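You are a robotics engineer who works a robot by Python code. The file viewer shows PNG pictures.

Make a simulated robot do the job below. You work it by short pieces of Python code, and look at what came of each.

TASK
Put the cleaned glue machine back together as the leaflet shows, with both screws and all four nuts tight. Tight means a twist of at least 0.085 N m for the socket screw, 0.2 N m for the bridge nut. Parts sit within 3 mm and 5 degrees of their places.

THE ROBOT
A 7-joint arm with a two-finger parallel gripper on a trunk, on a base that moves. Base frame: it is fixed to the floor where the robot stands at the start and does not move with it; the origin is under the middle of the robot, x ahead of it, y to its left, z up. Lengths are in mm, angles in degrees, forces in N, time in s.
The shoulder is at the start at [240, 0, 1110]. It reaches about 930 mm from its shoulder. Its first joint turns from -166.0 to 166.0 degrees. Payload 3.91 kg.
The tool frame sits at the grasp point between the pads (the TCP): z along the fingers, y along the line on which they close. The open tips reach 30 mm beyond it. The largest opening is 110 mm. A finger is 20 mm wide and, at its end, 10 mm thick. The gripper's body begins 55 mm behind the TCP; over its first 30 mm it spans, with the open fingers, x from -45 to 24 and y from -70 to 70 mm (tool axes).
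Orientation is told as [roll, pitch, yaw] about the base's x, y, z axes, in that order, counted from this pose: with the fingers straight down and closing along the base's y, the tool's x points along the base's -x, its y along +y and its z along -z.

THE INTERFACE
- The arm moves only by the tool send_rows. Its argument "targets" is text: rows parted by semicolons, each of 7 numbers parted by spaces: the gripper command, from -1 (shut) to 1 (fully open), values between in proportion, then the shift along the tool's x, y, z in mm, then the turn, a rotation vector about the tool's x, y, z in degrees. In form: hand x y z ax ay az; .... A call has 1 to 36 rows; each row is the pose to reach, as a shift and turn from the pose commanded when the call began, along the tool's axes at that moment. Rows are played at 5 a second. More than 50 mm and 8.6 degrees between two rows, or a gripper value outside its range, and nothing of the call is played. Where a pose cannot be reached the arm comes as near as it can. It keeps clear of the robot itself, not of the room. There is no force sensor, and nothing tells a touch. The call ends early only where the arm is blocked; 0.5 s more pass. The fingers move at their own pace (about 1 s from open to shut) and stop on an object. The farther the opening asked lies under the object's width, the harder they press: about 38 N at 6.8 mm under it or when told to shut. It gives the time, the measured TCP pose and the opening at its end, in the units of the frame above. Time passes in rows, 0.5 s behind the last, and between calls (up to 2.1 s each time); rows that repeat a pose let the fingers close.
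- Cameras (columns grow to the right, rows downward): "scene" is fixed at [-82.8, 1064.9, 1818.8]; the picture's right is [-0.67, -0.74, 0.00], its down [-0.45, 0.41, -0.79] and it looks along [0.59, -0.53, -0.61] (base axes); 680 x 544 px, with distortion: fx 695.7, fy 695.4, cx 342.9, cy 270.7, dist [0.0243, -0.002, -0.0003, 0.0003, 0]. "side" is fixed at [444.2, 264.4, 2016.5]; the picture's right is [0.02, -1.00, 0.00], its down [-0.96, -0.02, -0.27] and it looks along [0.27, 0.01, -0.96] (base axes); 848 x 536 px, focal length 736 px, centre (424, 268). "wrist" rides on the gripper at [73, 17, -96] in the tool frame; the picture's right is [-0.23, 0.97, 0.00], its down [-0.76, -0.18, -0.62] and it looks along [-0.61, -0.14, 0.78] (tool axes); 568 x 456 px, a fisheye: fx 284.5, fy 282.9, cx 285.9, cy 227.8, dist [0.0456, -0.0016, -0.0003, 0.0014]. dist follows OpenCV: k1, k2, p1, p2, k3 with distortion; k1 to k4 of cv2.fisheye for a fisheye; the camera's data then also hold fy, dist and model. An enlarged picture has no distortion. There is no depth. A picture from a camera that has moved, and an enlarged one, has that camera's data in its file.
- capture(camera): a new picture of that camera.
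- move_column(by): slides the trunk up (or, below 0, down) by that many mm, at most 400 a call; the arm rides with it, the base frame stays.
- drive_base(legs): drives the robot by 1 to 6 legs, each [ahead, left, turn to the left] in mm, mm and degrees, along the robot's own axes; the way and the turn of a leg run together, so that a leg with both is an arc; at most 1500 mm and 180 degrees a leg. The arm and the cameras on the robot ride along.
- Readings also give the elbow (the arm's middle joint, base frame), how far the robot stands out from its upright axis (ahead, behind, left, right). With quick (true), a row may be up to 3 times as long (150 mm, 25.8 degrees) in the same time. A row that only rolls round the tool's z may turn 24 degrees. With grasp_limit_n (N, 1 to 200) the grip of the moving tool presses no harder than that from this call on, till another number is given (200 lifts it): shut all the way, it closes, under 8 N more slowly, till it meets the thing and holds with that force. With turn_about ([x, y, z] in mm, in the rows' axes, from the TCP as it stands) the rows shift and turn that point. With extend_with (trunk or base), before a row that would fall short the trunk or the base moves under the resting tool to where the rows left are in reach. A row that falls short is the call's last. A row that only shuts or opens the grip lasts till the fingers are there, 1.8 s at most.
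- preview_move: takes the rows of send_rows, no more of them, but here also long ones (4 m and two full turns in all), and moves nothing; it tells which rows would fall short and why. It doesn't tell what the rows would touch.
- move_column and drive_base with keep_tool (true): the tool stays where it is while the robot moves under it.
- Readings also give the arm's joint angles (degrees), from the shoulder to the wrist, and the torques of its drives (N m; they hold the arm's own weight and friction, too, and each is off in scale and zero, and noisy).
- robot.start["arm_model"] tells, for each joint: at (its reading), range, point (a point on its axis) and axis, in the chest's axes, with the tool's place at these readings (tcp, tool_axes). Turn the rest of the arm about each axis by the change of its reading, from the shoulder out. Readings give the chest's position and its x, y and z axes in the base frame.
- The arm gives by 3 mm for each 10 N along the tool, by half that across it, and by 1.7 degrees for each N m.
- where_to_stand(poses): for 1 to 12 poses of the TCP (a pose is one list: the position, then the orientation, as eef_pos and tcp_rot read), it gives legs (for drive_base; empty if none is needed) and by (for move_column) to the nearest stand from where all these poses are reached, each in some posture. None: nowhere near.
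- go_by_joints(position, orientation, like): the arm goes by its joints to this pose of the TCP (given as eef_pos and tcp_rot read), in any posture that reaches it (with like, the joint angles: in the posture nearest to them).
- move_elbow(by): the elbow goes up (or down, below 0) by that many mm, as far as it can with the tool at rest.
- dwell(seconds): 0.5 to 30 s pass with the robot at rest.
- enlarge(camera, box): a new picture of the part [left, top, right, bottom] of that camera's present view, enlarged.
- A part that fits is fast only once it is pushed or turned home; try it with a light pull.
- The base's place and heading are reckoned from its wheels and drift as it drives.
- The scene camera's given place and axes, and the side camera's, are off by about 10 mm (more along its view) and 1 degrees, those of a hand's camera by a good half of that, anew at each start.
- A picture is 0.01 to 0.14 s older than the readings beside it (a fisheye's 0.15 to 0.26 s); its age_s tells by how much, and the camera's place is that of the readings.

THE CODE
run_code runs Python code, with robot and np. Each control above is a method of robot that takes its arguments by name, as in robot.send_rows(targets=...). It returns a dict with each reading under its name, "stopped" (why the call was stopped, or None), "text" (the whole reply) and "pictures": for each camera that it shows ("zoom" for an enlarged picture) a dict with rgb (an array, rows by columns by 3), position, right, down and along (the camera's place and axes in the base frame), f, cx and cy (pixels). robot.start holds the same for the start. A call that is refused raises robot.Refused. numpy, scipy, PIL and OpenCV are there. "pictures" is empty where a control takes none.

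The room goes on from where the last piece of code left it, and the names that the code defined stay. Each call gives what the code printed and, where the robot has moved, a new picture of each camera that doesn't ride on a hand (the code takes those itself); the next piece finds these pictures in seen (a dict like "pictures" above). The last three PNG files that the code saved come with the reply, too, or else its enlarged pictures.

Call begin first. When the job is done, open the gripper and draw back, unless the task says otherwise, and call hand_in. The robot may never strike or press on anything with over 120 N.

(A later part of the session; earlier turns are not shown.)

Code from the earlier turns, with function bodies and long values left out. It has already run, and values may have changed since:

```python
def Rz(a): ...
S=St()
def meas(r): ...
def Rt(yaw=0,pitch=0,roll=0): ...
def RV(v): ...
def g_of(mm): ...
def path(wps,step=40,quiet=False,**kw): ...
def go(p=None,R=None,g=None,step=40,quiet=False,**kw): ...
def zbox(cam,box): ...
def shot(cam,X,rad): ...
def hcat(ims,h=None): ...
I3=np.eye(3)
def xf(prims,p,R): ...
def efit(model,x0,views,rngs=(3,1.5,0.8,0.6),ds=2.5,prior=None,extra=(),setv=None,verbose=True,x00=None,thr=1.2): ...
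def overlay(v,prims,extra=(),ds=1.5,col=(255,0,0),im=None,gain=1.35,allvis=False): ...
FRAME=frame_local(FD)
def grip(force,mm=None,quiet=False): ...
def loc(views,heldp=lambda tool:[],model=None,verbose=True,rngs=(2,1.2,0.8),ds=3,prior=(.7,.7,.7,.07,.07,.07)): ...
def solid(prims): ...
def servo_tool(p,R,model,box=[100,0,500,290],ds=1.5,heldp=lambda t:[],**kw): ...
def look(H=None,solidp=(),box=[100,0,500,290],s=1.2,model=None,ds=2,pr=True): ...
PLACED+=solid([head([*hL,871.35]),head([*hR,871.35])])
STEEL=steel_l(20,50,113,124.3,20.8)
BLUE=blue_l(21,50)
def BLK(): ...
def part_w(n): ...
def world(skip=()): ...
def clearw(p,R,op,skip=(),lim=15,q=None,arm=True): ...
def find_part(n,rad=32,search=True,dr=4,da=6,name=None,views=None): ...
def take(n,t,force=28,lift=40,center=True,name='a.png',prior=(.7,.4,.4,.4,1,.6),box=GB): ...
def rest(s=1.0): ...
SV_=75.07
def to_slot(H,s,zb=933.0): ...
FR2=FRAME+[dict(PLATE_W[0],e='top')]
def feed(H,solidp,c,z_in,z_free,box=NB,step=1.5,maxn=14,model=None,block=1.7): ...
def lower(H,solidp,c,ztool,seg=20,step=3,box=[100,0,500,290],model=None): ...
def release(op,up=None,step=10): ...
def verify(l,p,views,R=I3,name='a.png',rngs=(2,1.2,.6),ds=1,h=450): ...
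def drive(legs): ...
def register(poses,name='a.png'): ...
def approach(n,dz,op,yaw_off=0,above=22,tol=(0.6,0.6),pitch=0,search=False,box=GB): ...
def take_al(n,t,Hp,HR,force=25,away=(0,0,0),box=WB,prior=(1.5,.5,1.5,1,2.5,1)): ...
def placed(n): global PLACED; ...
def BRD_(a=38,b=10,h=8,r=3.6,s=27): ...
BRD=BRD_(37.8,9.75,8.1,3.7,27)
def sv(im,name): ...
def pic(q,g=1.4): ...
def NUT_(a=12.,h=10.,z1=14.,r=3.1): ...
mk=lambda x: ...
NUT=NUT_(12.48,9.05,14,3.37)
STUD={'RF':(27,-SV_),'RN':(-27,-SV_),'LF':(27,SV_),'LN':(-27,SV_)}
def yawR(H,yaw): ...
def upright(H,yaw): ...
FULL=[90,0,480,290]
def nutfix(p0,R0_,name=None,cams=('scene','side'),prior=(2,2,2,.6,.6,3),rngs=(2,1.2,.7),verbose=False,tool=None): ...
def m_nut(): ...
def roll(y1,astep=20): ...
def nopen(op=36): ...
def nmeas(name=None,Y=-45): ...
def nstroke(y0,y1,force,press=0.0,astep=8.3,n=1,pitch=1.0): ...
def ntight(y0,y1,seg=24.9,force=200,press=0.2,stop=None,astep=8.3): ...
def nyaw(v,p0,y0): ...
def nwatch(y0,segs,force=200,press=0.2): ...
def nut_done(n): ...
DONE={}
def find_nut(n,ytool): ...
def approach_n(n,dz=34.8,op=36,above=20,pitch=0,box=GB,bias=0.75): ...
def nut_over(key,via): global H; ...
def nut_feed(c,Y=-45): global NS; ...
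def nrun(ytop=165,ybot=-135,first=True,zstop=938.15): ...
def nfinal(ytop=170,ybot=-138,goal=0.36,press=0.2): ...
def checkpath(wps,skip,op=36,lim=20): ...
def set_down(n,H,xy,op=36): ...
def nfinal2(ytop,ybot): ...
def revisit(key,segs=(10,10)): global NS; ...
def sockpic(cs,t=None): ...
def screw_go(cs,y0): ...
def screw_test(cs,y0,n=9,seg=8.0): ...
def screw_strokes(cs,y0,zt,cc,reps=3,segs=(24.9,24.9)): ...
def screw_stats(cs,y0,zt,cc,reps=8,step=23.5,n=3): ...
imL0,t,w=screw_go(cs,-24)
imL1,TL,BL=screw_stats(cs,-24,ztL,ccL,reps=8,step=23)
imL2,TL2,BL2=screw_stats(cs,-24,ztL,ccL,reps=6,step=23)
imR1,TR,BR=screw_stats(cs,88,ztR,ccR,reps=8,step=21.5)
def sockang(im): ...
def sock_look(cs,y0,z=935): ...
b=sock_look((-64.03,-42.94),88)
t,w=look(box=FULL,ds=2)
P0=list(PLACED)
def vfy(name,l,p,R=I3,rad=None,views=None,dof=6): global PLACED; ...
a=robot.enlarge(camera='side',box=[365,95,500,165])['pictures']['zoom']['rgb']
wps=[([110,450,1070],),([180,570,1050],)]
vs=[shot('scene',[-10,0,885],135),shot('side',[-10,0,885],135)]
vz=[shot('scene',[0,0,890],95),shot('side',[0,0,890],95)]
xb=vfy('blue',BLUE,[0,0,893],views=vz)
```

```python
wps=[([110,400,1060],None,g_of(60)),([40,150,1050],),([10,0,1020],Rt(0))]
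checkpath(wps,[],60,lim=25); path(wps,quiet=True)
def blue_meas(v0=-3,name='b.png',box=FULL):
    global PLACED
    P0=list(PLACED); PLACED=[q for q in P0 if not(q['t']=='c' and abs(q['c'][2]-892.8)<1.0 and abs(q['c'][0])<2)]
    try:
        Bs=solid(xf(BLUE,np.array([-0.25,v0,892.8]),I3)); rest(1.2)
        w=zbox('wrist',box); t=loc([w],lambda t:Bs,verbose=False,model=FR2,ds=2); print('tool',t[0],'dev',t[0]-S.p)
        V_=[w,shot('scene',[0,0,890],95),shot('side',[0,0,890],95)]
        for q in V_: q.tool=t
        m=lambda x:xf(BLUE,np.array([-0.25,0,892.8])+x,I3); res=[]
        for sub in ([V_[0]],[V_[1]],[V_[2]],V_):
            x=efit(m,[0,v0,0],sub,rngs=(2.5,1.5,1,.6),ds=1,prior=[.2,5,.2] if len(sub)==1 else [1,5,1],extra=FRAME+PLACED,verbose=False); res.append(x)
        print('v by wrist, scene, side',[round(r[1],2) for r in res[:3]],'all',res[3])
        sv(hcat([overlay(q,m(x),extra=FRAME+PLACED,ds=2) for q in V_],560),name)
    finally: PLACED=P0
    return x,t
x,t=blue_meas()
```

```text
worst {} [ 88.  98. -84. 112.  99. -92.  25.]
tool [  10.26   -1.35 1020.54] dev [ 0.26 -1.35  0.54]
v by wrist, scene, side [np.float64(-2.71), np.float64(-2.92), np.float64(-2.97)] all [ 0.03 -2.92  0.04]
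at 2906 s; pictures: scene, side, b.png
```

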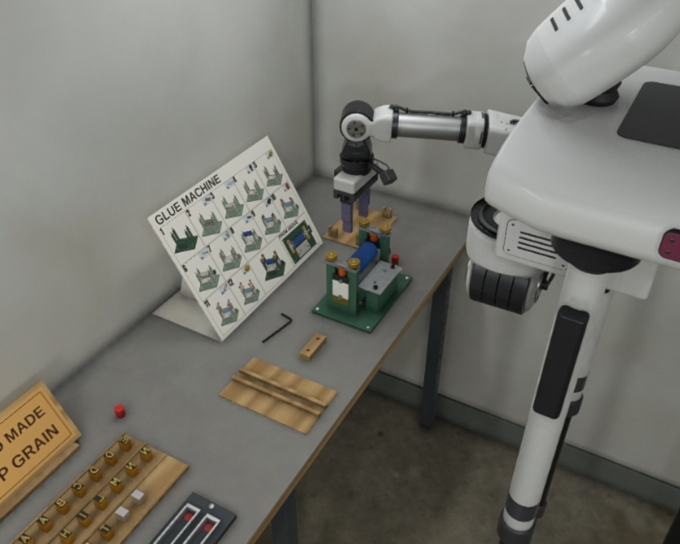

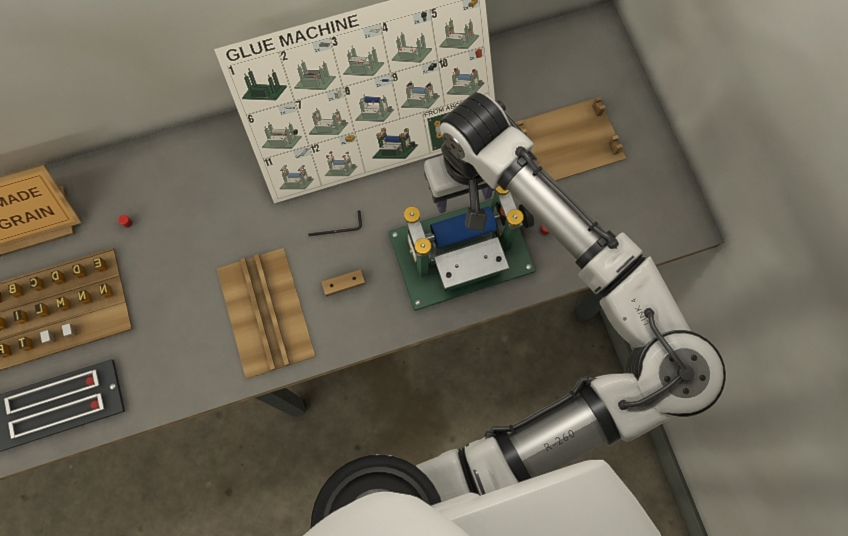

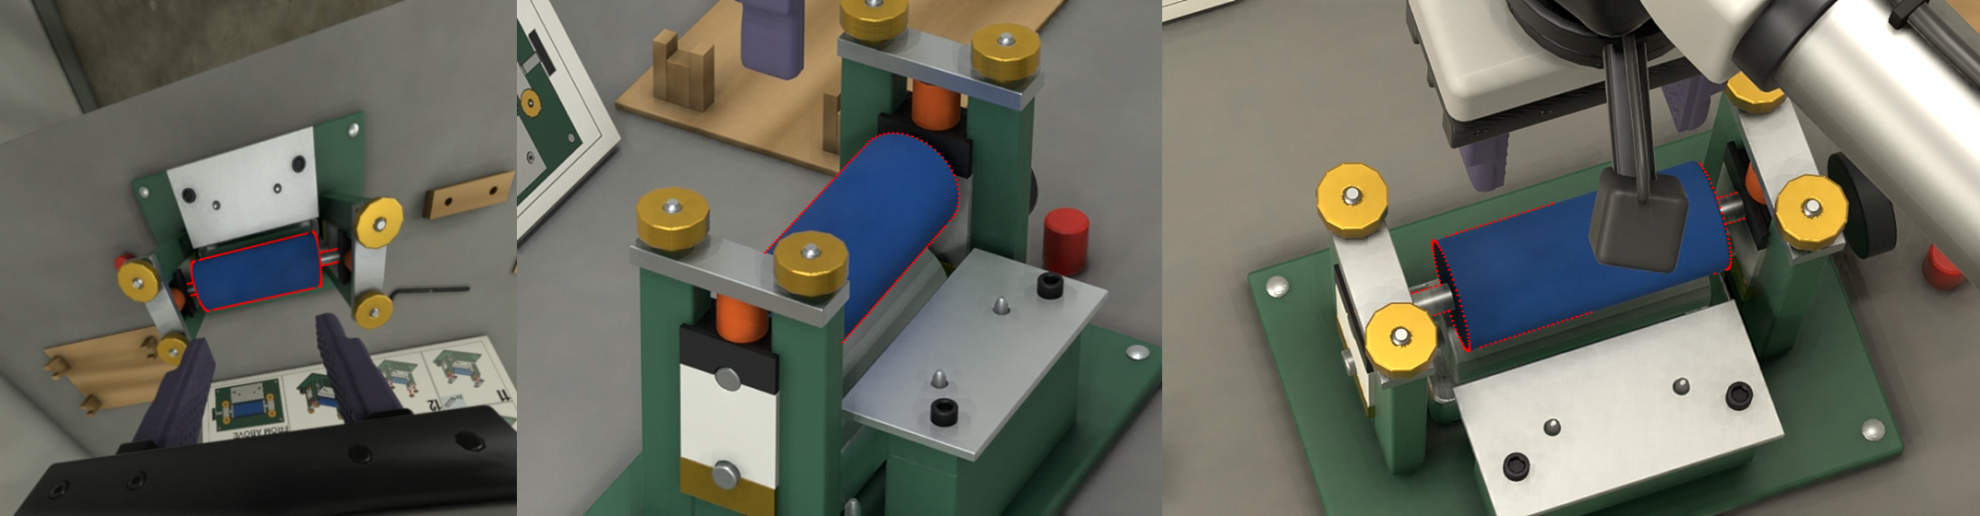

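```python
def blue_v(v0,name=None):
    global PLACED
    P0=list(PLACED); PLACED=[q for q in P0 if not(q['t']=='c' and abs(q['c'][2]-892.8)<1.0 and abs(q['c'][0])<2)]
    try:
        V_=[shot('scene',[0,0,890],95),shot('side',[0,0,890],95),shot('scene',[0,86,893],14)]
        for q in V_: q.tool=meas(S.last)
        m=lambda x:xf(BLUE,np.array([-0.25,0,892.8])+x,I3)
        r=[efit(m,[0,v0,0],sub,rngs=(2.5,1.5,1,.6),ds=1,prior=[.2,5,.2],extra=FRAME+PLACED,verbose=False) for sub in ([V_[0]],[V_[1]],V_)]
        print('  blue v',[round(q[1],2) for q in r],'cmd',S.p,'dev',meas(S.last)[0]-S.p,S.last['joint torques'][:4])
        if name: sv(hcat([overlay(q,m(r[2]),extra=FRAME+PLACED,ds=2) for q in V_],520),name)
    finally: PLACED=P0
    return r[2][1]
path([([0,0,1020],None,g_of(58))],quiet=True); S.yaw=0; roll(90)
pg=np.array([-0.25,-1.5,917.5])
wps=[(pg+[0,0,40],None,None,15)]; checkpath(wps+[(pg,)],[],58,lim=12); path(wps,quiet=True)
t,w=look(box=FULL,ds=2)
go(S.p+(pg-t[0])*[1,1,0]+[0,0,-40],step=6,quiet=True)
t,w=servo_tool(pg,Rt(90),FR2,box=FULL,ds=2,tol=(0.4,1.0),zt=1.5)
v=blue_v(-2.9,'a.png')
```

```text
worst {'tipA/placed': 7.5, 'tipB/placed': 7.5} [ 90.  87. -92. 115.  87. -90. -65.]
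tool [ -0.9   -1.67 957.3 ] dev [-0.65 -0.17 -0.2 ] drot [ 0.2   0.13 -0.25] op 58.2
  err [-0.61  0.73  0.19] [-0.18 -0.12  0.21]
  err [ 0.12 -0.3  -0.13] [ 0.28  0.15 -0.25]
  blue v [np.float64(-2.91), np.float64(-2.97), np.float64(-2.97)] cmd [ -0.21  -0.6  917.69] dev [-0.88 -0.65 -0.45] [-0.06, 14.45, 8.18, 0.69]
at 2916 s; pictures: scene, side, a.png
```

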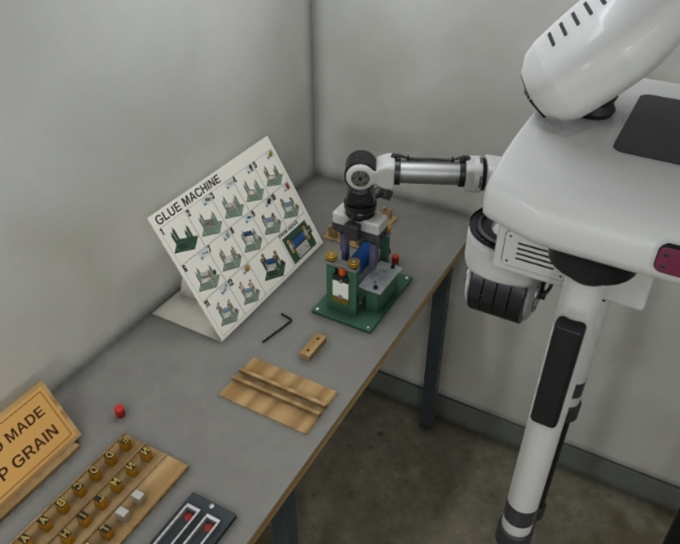

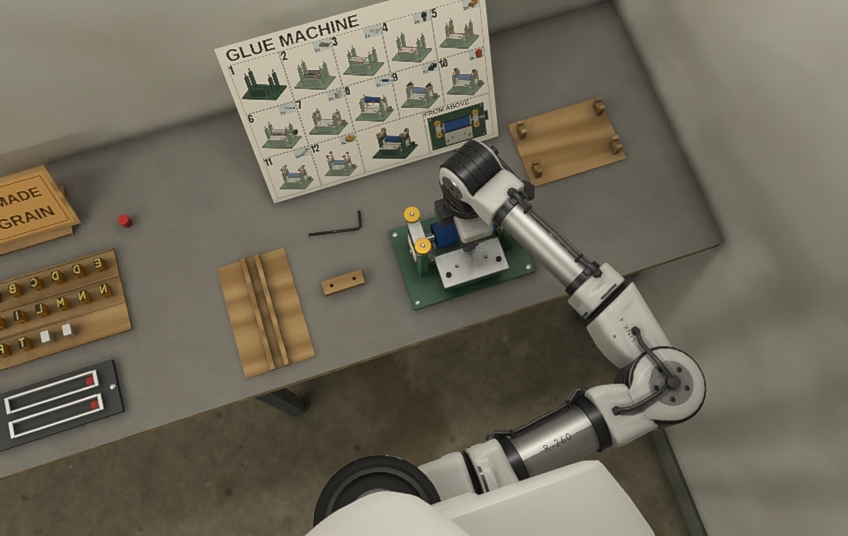

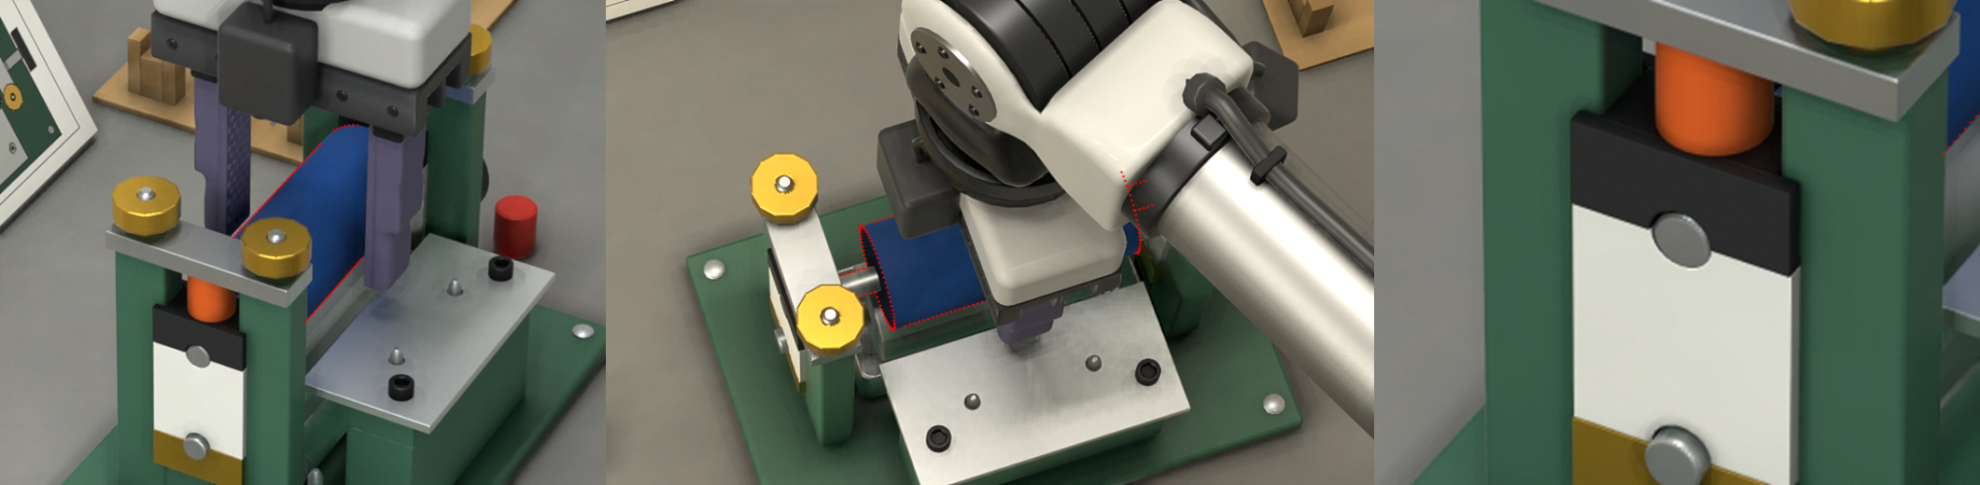

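```python
grip(7,quiet=True); rest(1.0); grip(16,quiet=True); rest(0.6); print('op',S.last['opening'])
v=blue_v(v); vstart=S.p[1]
for i in range(7):
    if v>-0.35 or S.p[1]-vstart>5: break
    go(S.p+[0,min(1.0,max(0.5,-v)),0],step=0.5,quiet=True); rest(1.0); v=blue_v(v+0.5)
v=blue_v(v,'a.png')
```

```text
op 41.6
  blue v [np.float64(-2.67), np.float64(-2.96), np.float64(-2.95)] cmd [ -0.21  -0.6  917.69] dev [-0.88 -0.65 -0.45] [0.09, 14.23, 8.38, 0.61]
  blue v [np.float64(-2.4), np.float64(-2.45), np.float64(-2.45)] cmd [ -0.21   0.4  917.69] dev [-1.22 -1.11 -0.45] [-0.28, 13.8, 8.31, 1.05]
  blue v [np.float64(-2.22), np.float64(-2.16), np.float64(-2.16)] cmd [ -0.21   1.4  917.69] dev [-0.33 -1.36 -2.05] [-0.49, 13.71, 8.08, 1.66]
  blue v [np.float64(-1.74), np.float64(-0.98), np.float64(-0.98)] cmd [ -0.21   2.4  917.69] dev [ 0.13 -1.04 -0.85] [-0.24, 14.06, 8.61, 0.87]
  blue v [np.float64(-0.02), np.float64(0.81), np.float64(0.81)] cmd [ -0.21   3.38 917.69] dev [ 0.4   0.   -1.15] [-0.16, 14.08, 8.25, 0.45]
  blue v [np.float64(-0.01), np.float64(0.81), np.float64(0.81)] cmd [ -0.21   3.38 917.69] dev [ 0.4   0.   -1.15] [-0.16, 14.08, 8.25, 0.45]
at 2927 s; pictures: scene, side, a.png
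```

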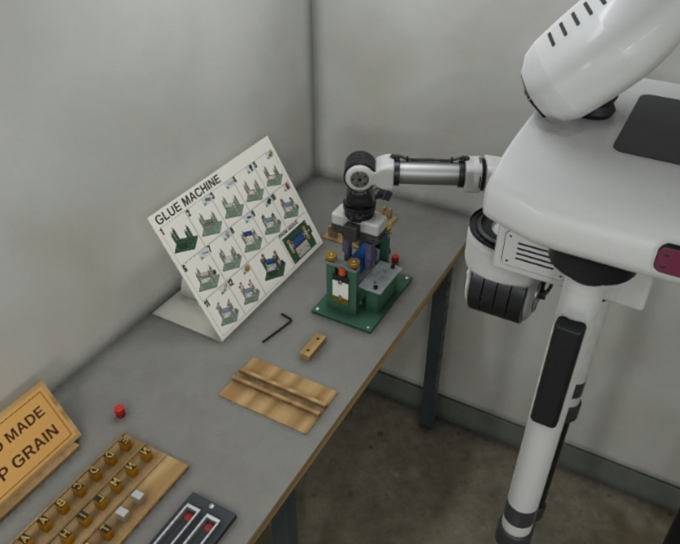

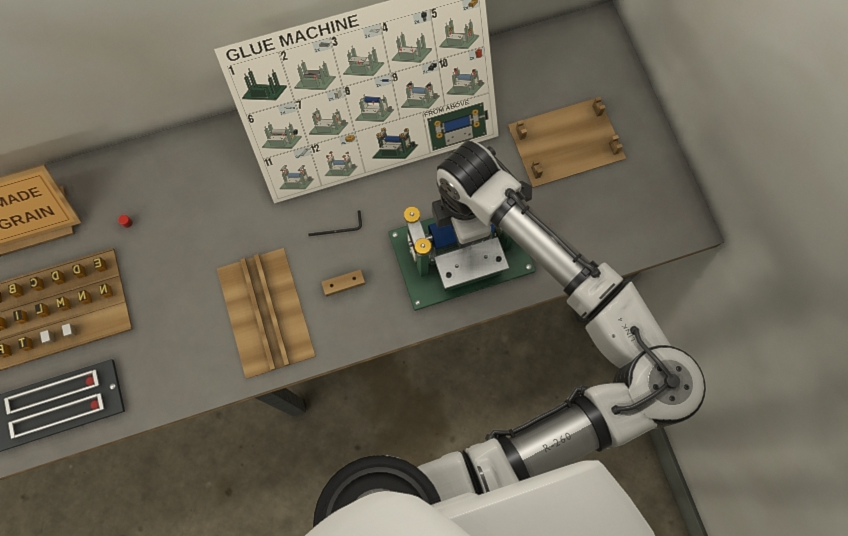

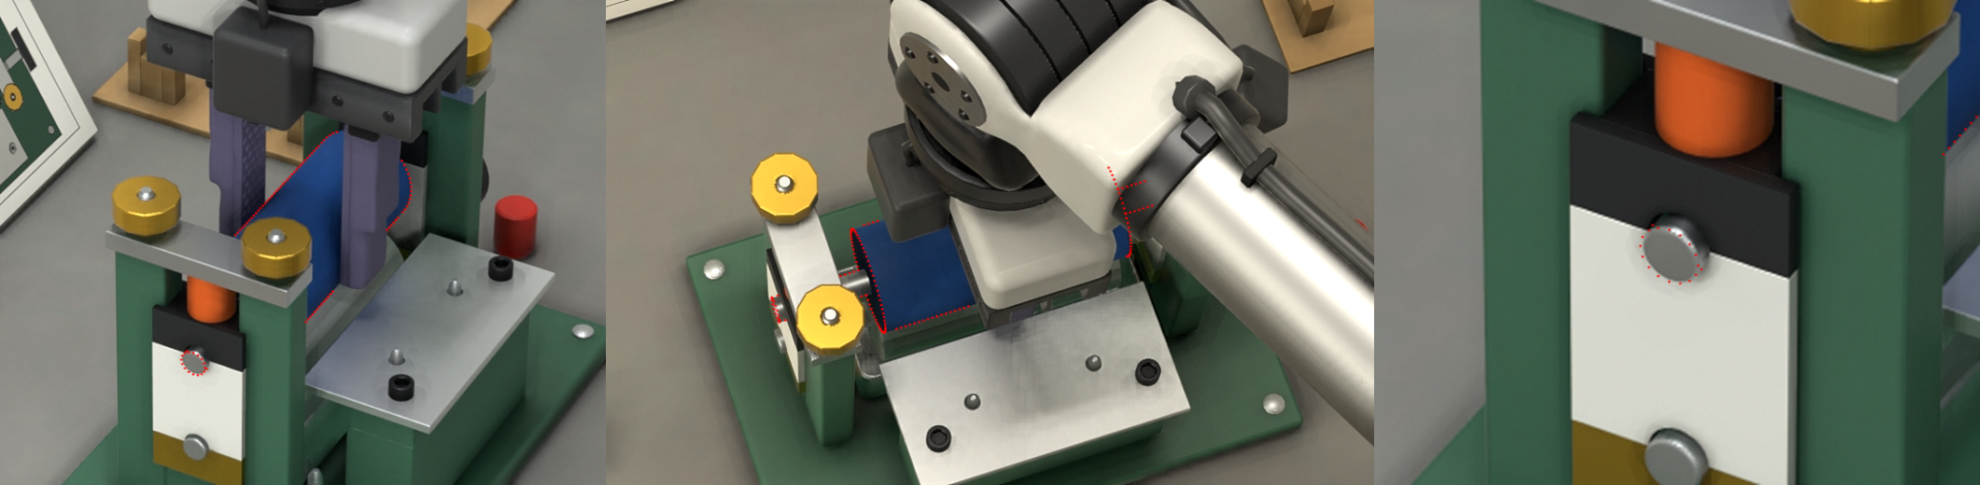

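```python
go(S.p+[0,-0.55,0],step=0.5,quiet=True); rest(1.0); v=blue_v(0.3)
path([(None,None,g_of(60)),(None,)],quiet=True); rest(0.8)
path([(S.p+[0,0,30],None,None,5),([S.p[0],S.p[1],1020],None,None,20)],quiet=True); roll(0)
go([10,0,1020],quiet=True)
x,t=blue_meas(v0=0.0)
# steel roller, from three different first guesses
P0=list(PLACED); PLACED=[q for q in P0 if not(q['t']=='c' and abs(q['c'][2]-851.3)<1.0 and abs(q['c'][0])<2)]
V_=[shot('scene',[0,-10,855],130),shot('side',[0,-10,855],130),shot('scene',[0,86,851],14),shot('side',[0,-110,851],35)]
for q in V_: q.tool=t
ms=lambda x:xf(STEEL,np.array([-0.2,0,851.3])+x,I3)
for v0 in (-2.5,0,2.5): print('steel',efit(ms,[0,v0,0],V_,rngs=(3,2,1.2,.6),ds=1,prior=[.5,5,.5],extra=FRAME+PLACED,verbose=False))
sv(hcat([overlay(q,ms(np.array([0,0.3,0])),extra=FRAME+PLACED,ds=2) for q in V_],480),'a.png'); PLACED=P0
```

```text
blue v [np.float64(-0.01), np.float64(0.81), np.float64(0.81)] cmd [ -0.21   2.83 917.69] dev [ 0.4   0.55 -1.15] [-0.08, 13.94, 8.24, 0.66]
tool [   9.48   -0.71 1020.02] dev [-0.52 -0.71  0.02]
v by wrist, scene, side [np.float64(1.01), np.float64(0.76), np.float64(0.78)] all [-0.09  0.87  0.08]
steel [-0.69  0.7   0.27]
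steel [-0.69  0.71  0.29]
steel [-0.69  0.71  0.29]
at 2936 s; pictures: scene, side, b.png, a.png
```

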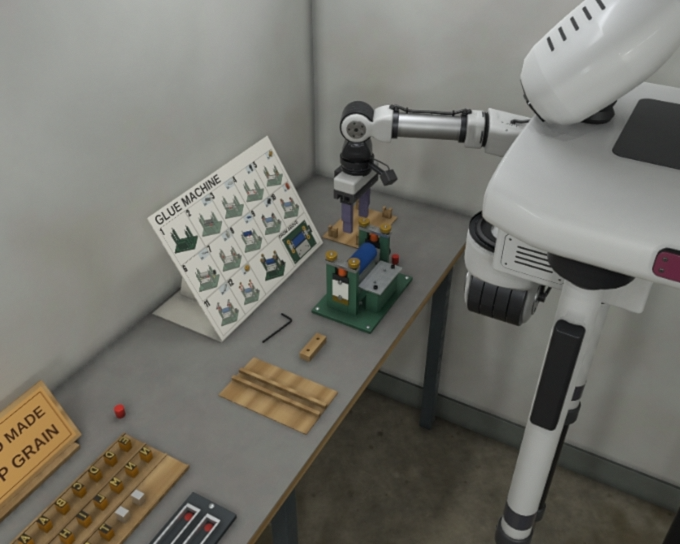

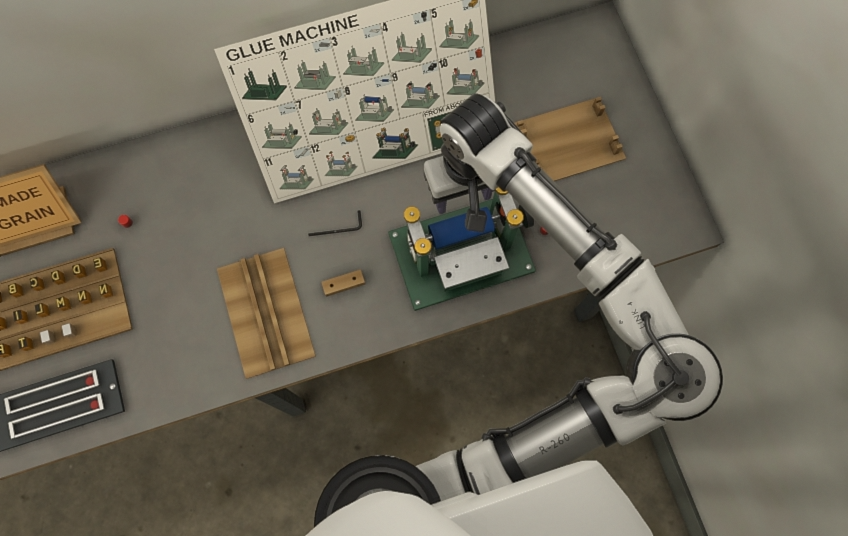

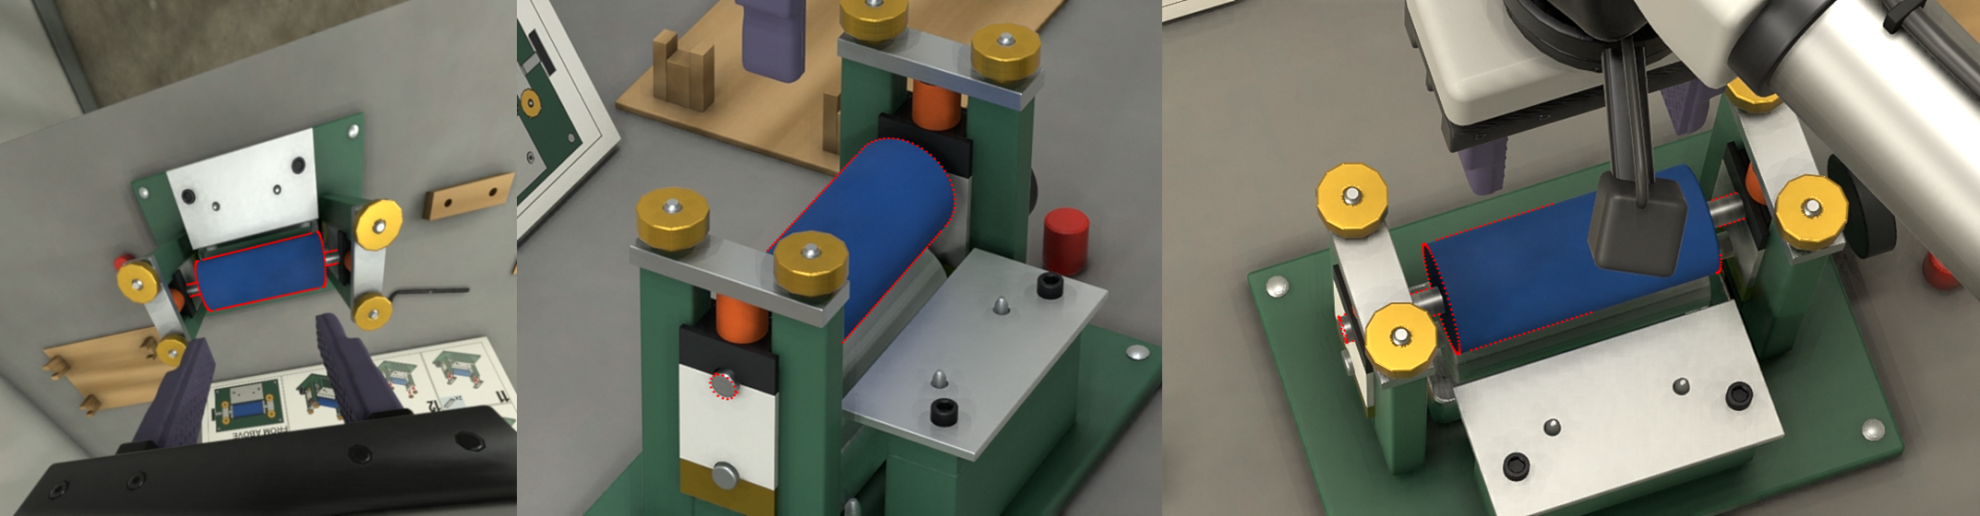

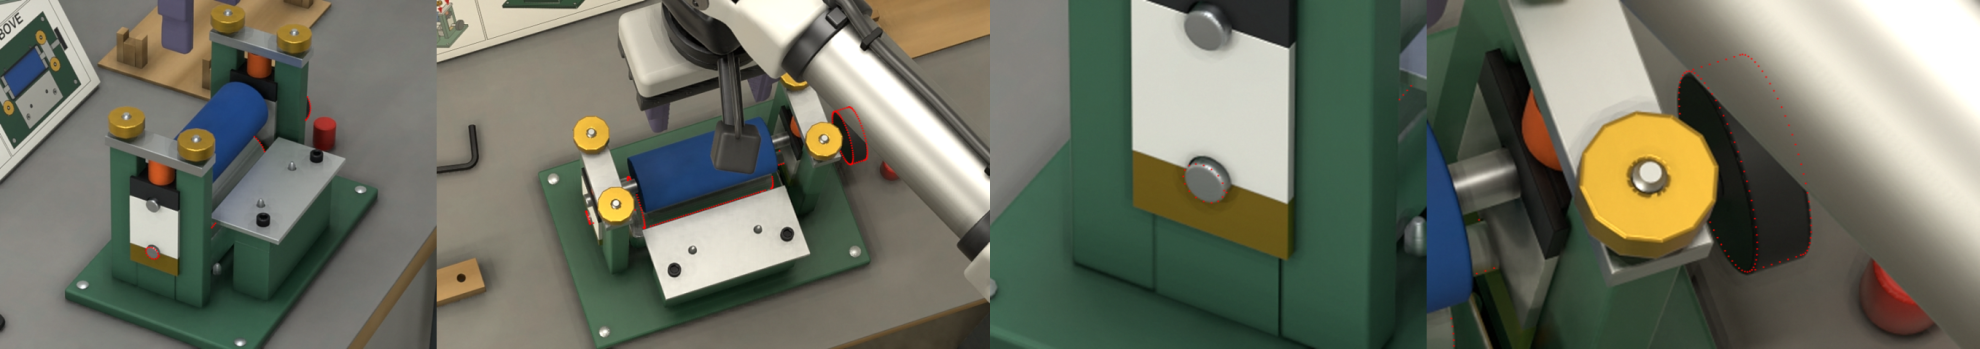

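```python
wps=[([10,0,1060],None,1.0,20),([40,150,1070],),([110,450,1070],),([160,540,1060],)]
checkpath(wps,[],110,lim=30); path(wps,grasp_limit_n=200); rest(2.0)
v=blue_v(0.8)
vs=[shot('scene',[-10,0,885],135),shot('side',[-10,0,885],135)]
sv(hcat([pic(q,1.25) for q in vs],760),'a.png'); print(S.last['opening'])
```

```text
worst {} [  6. 109. -96.  69. 109. -92.  63.]
t2940 cmd [ 160.  540. 1060.] dev [-1.59 -1.03  0.74] drot [-0.1  -0.1  -0.23] open 109.8 q [  6 107 -93  70 107 -93  63] elb [ -34.  234. 1239.]
  blue v [np.float64(0.75), np.float64(0.87), np.float64(0.89)] cmd [ 160.  540. 1060.] dev [-1.43 -1.19  0.94] [0.24, 19.19, 7.59, -2.09]
109.8
at 2942 s; pictures: scene, side, a.png
```

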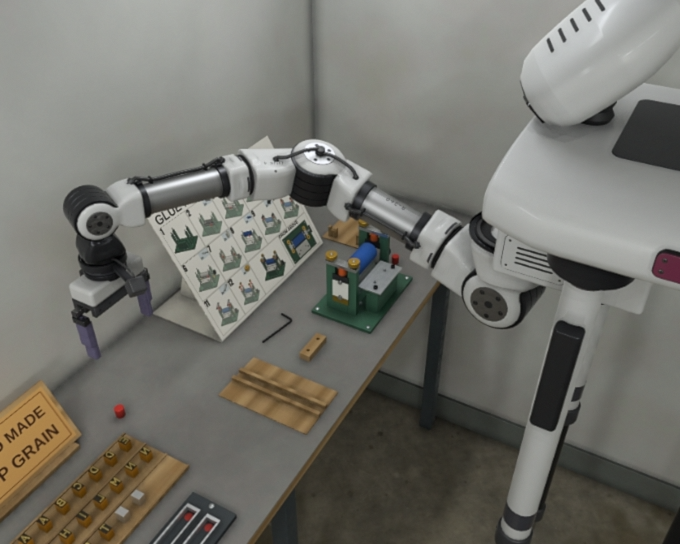

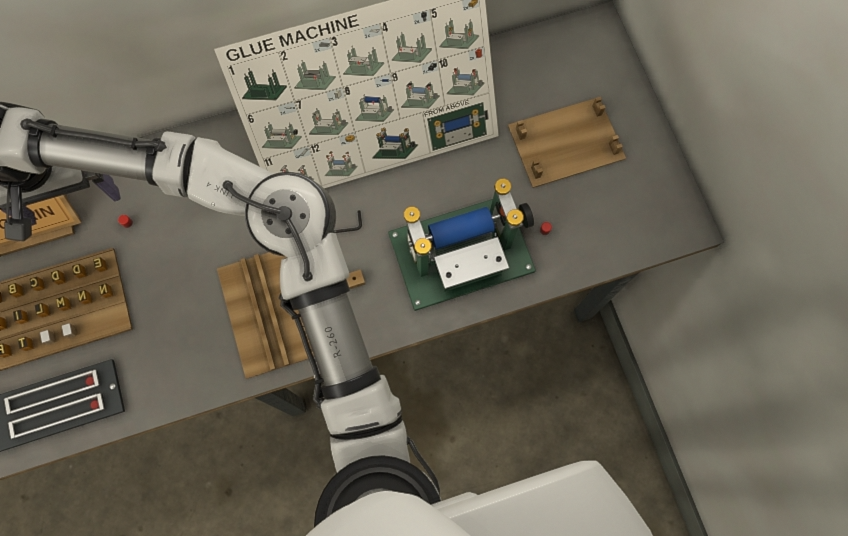

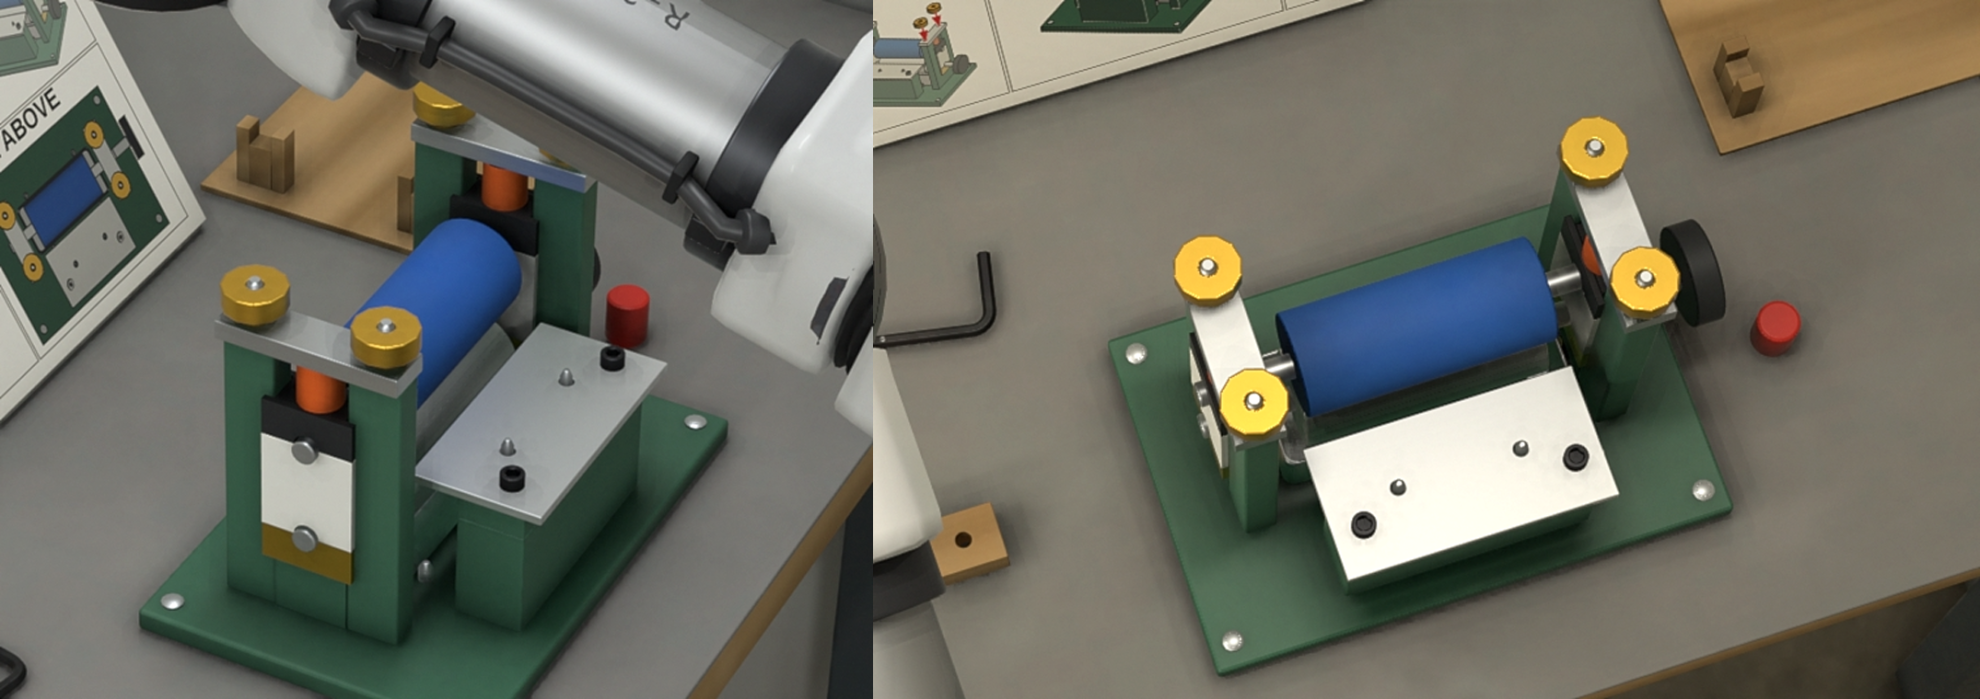

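Request:
hand_in()

```text
Handed in.
```

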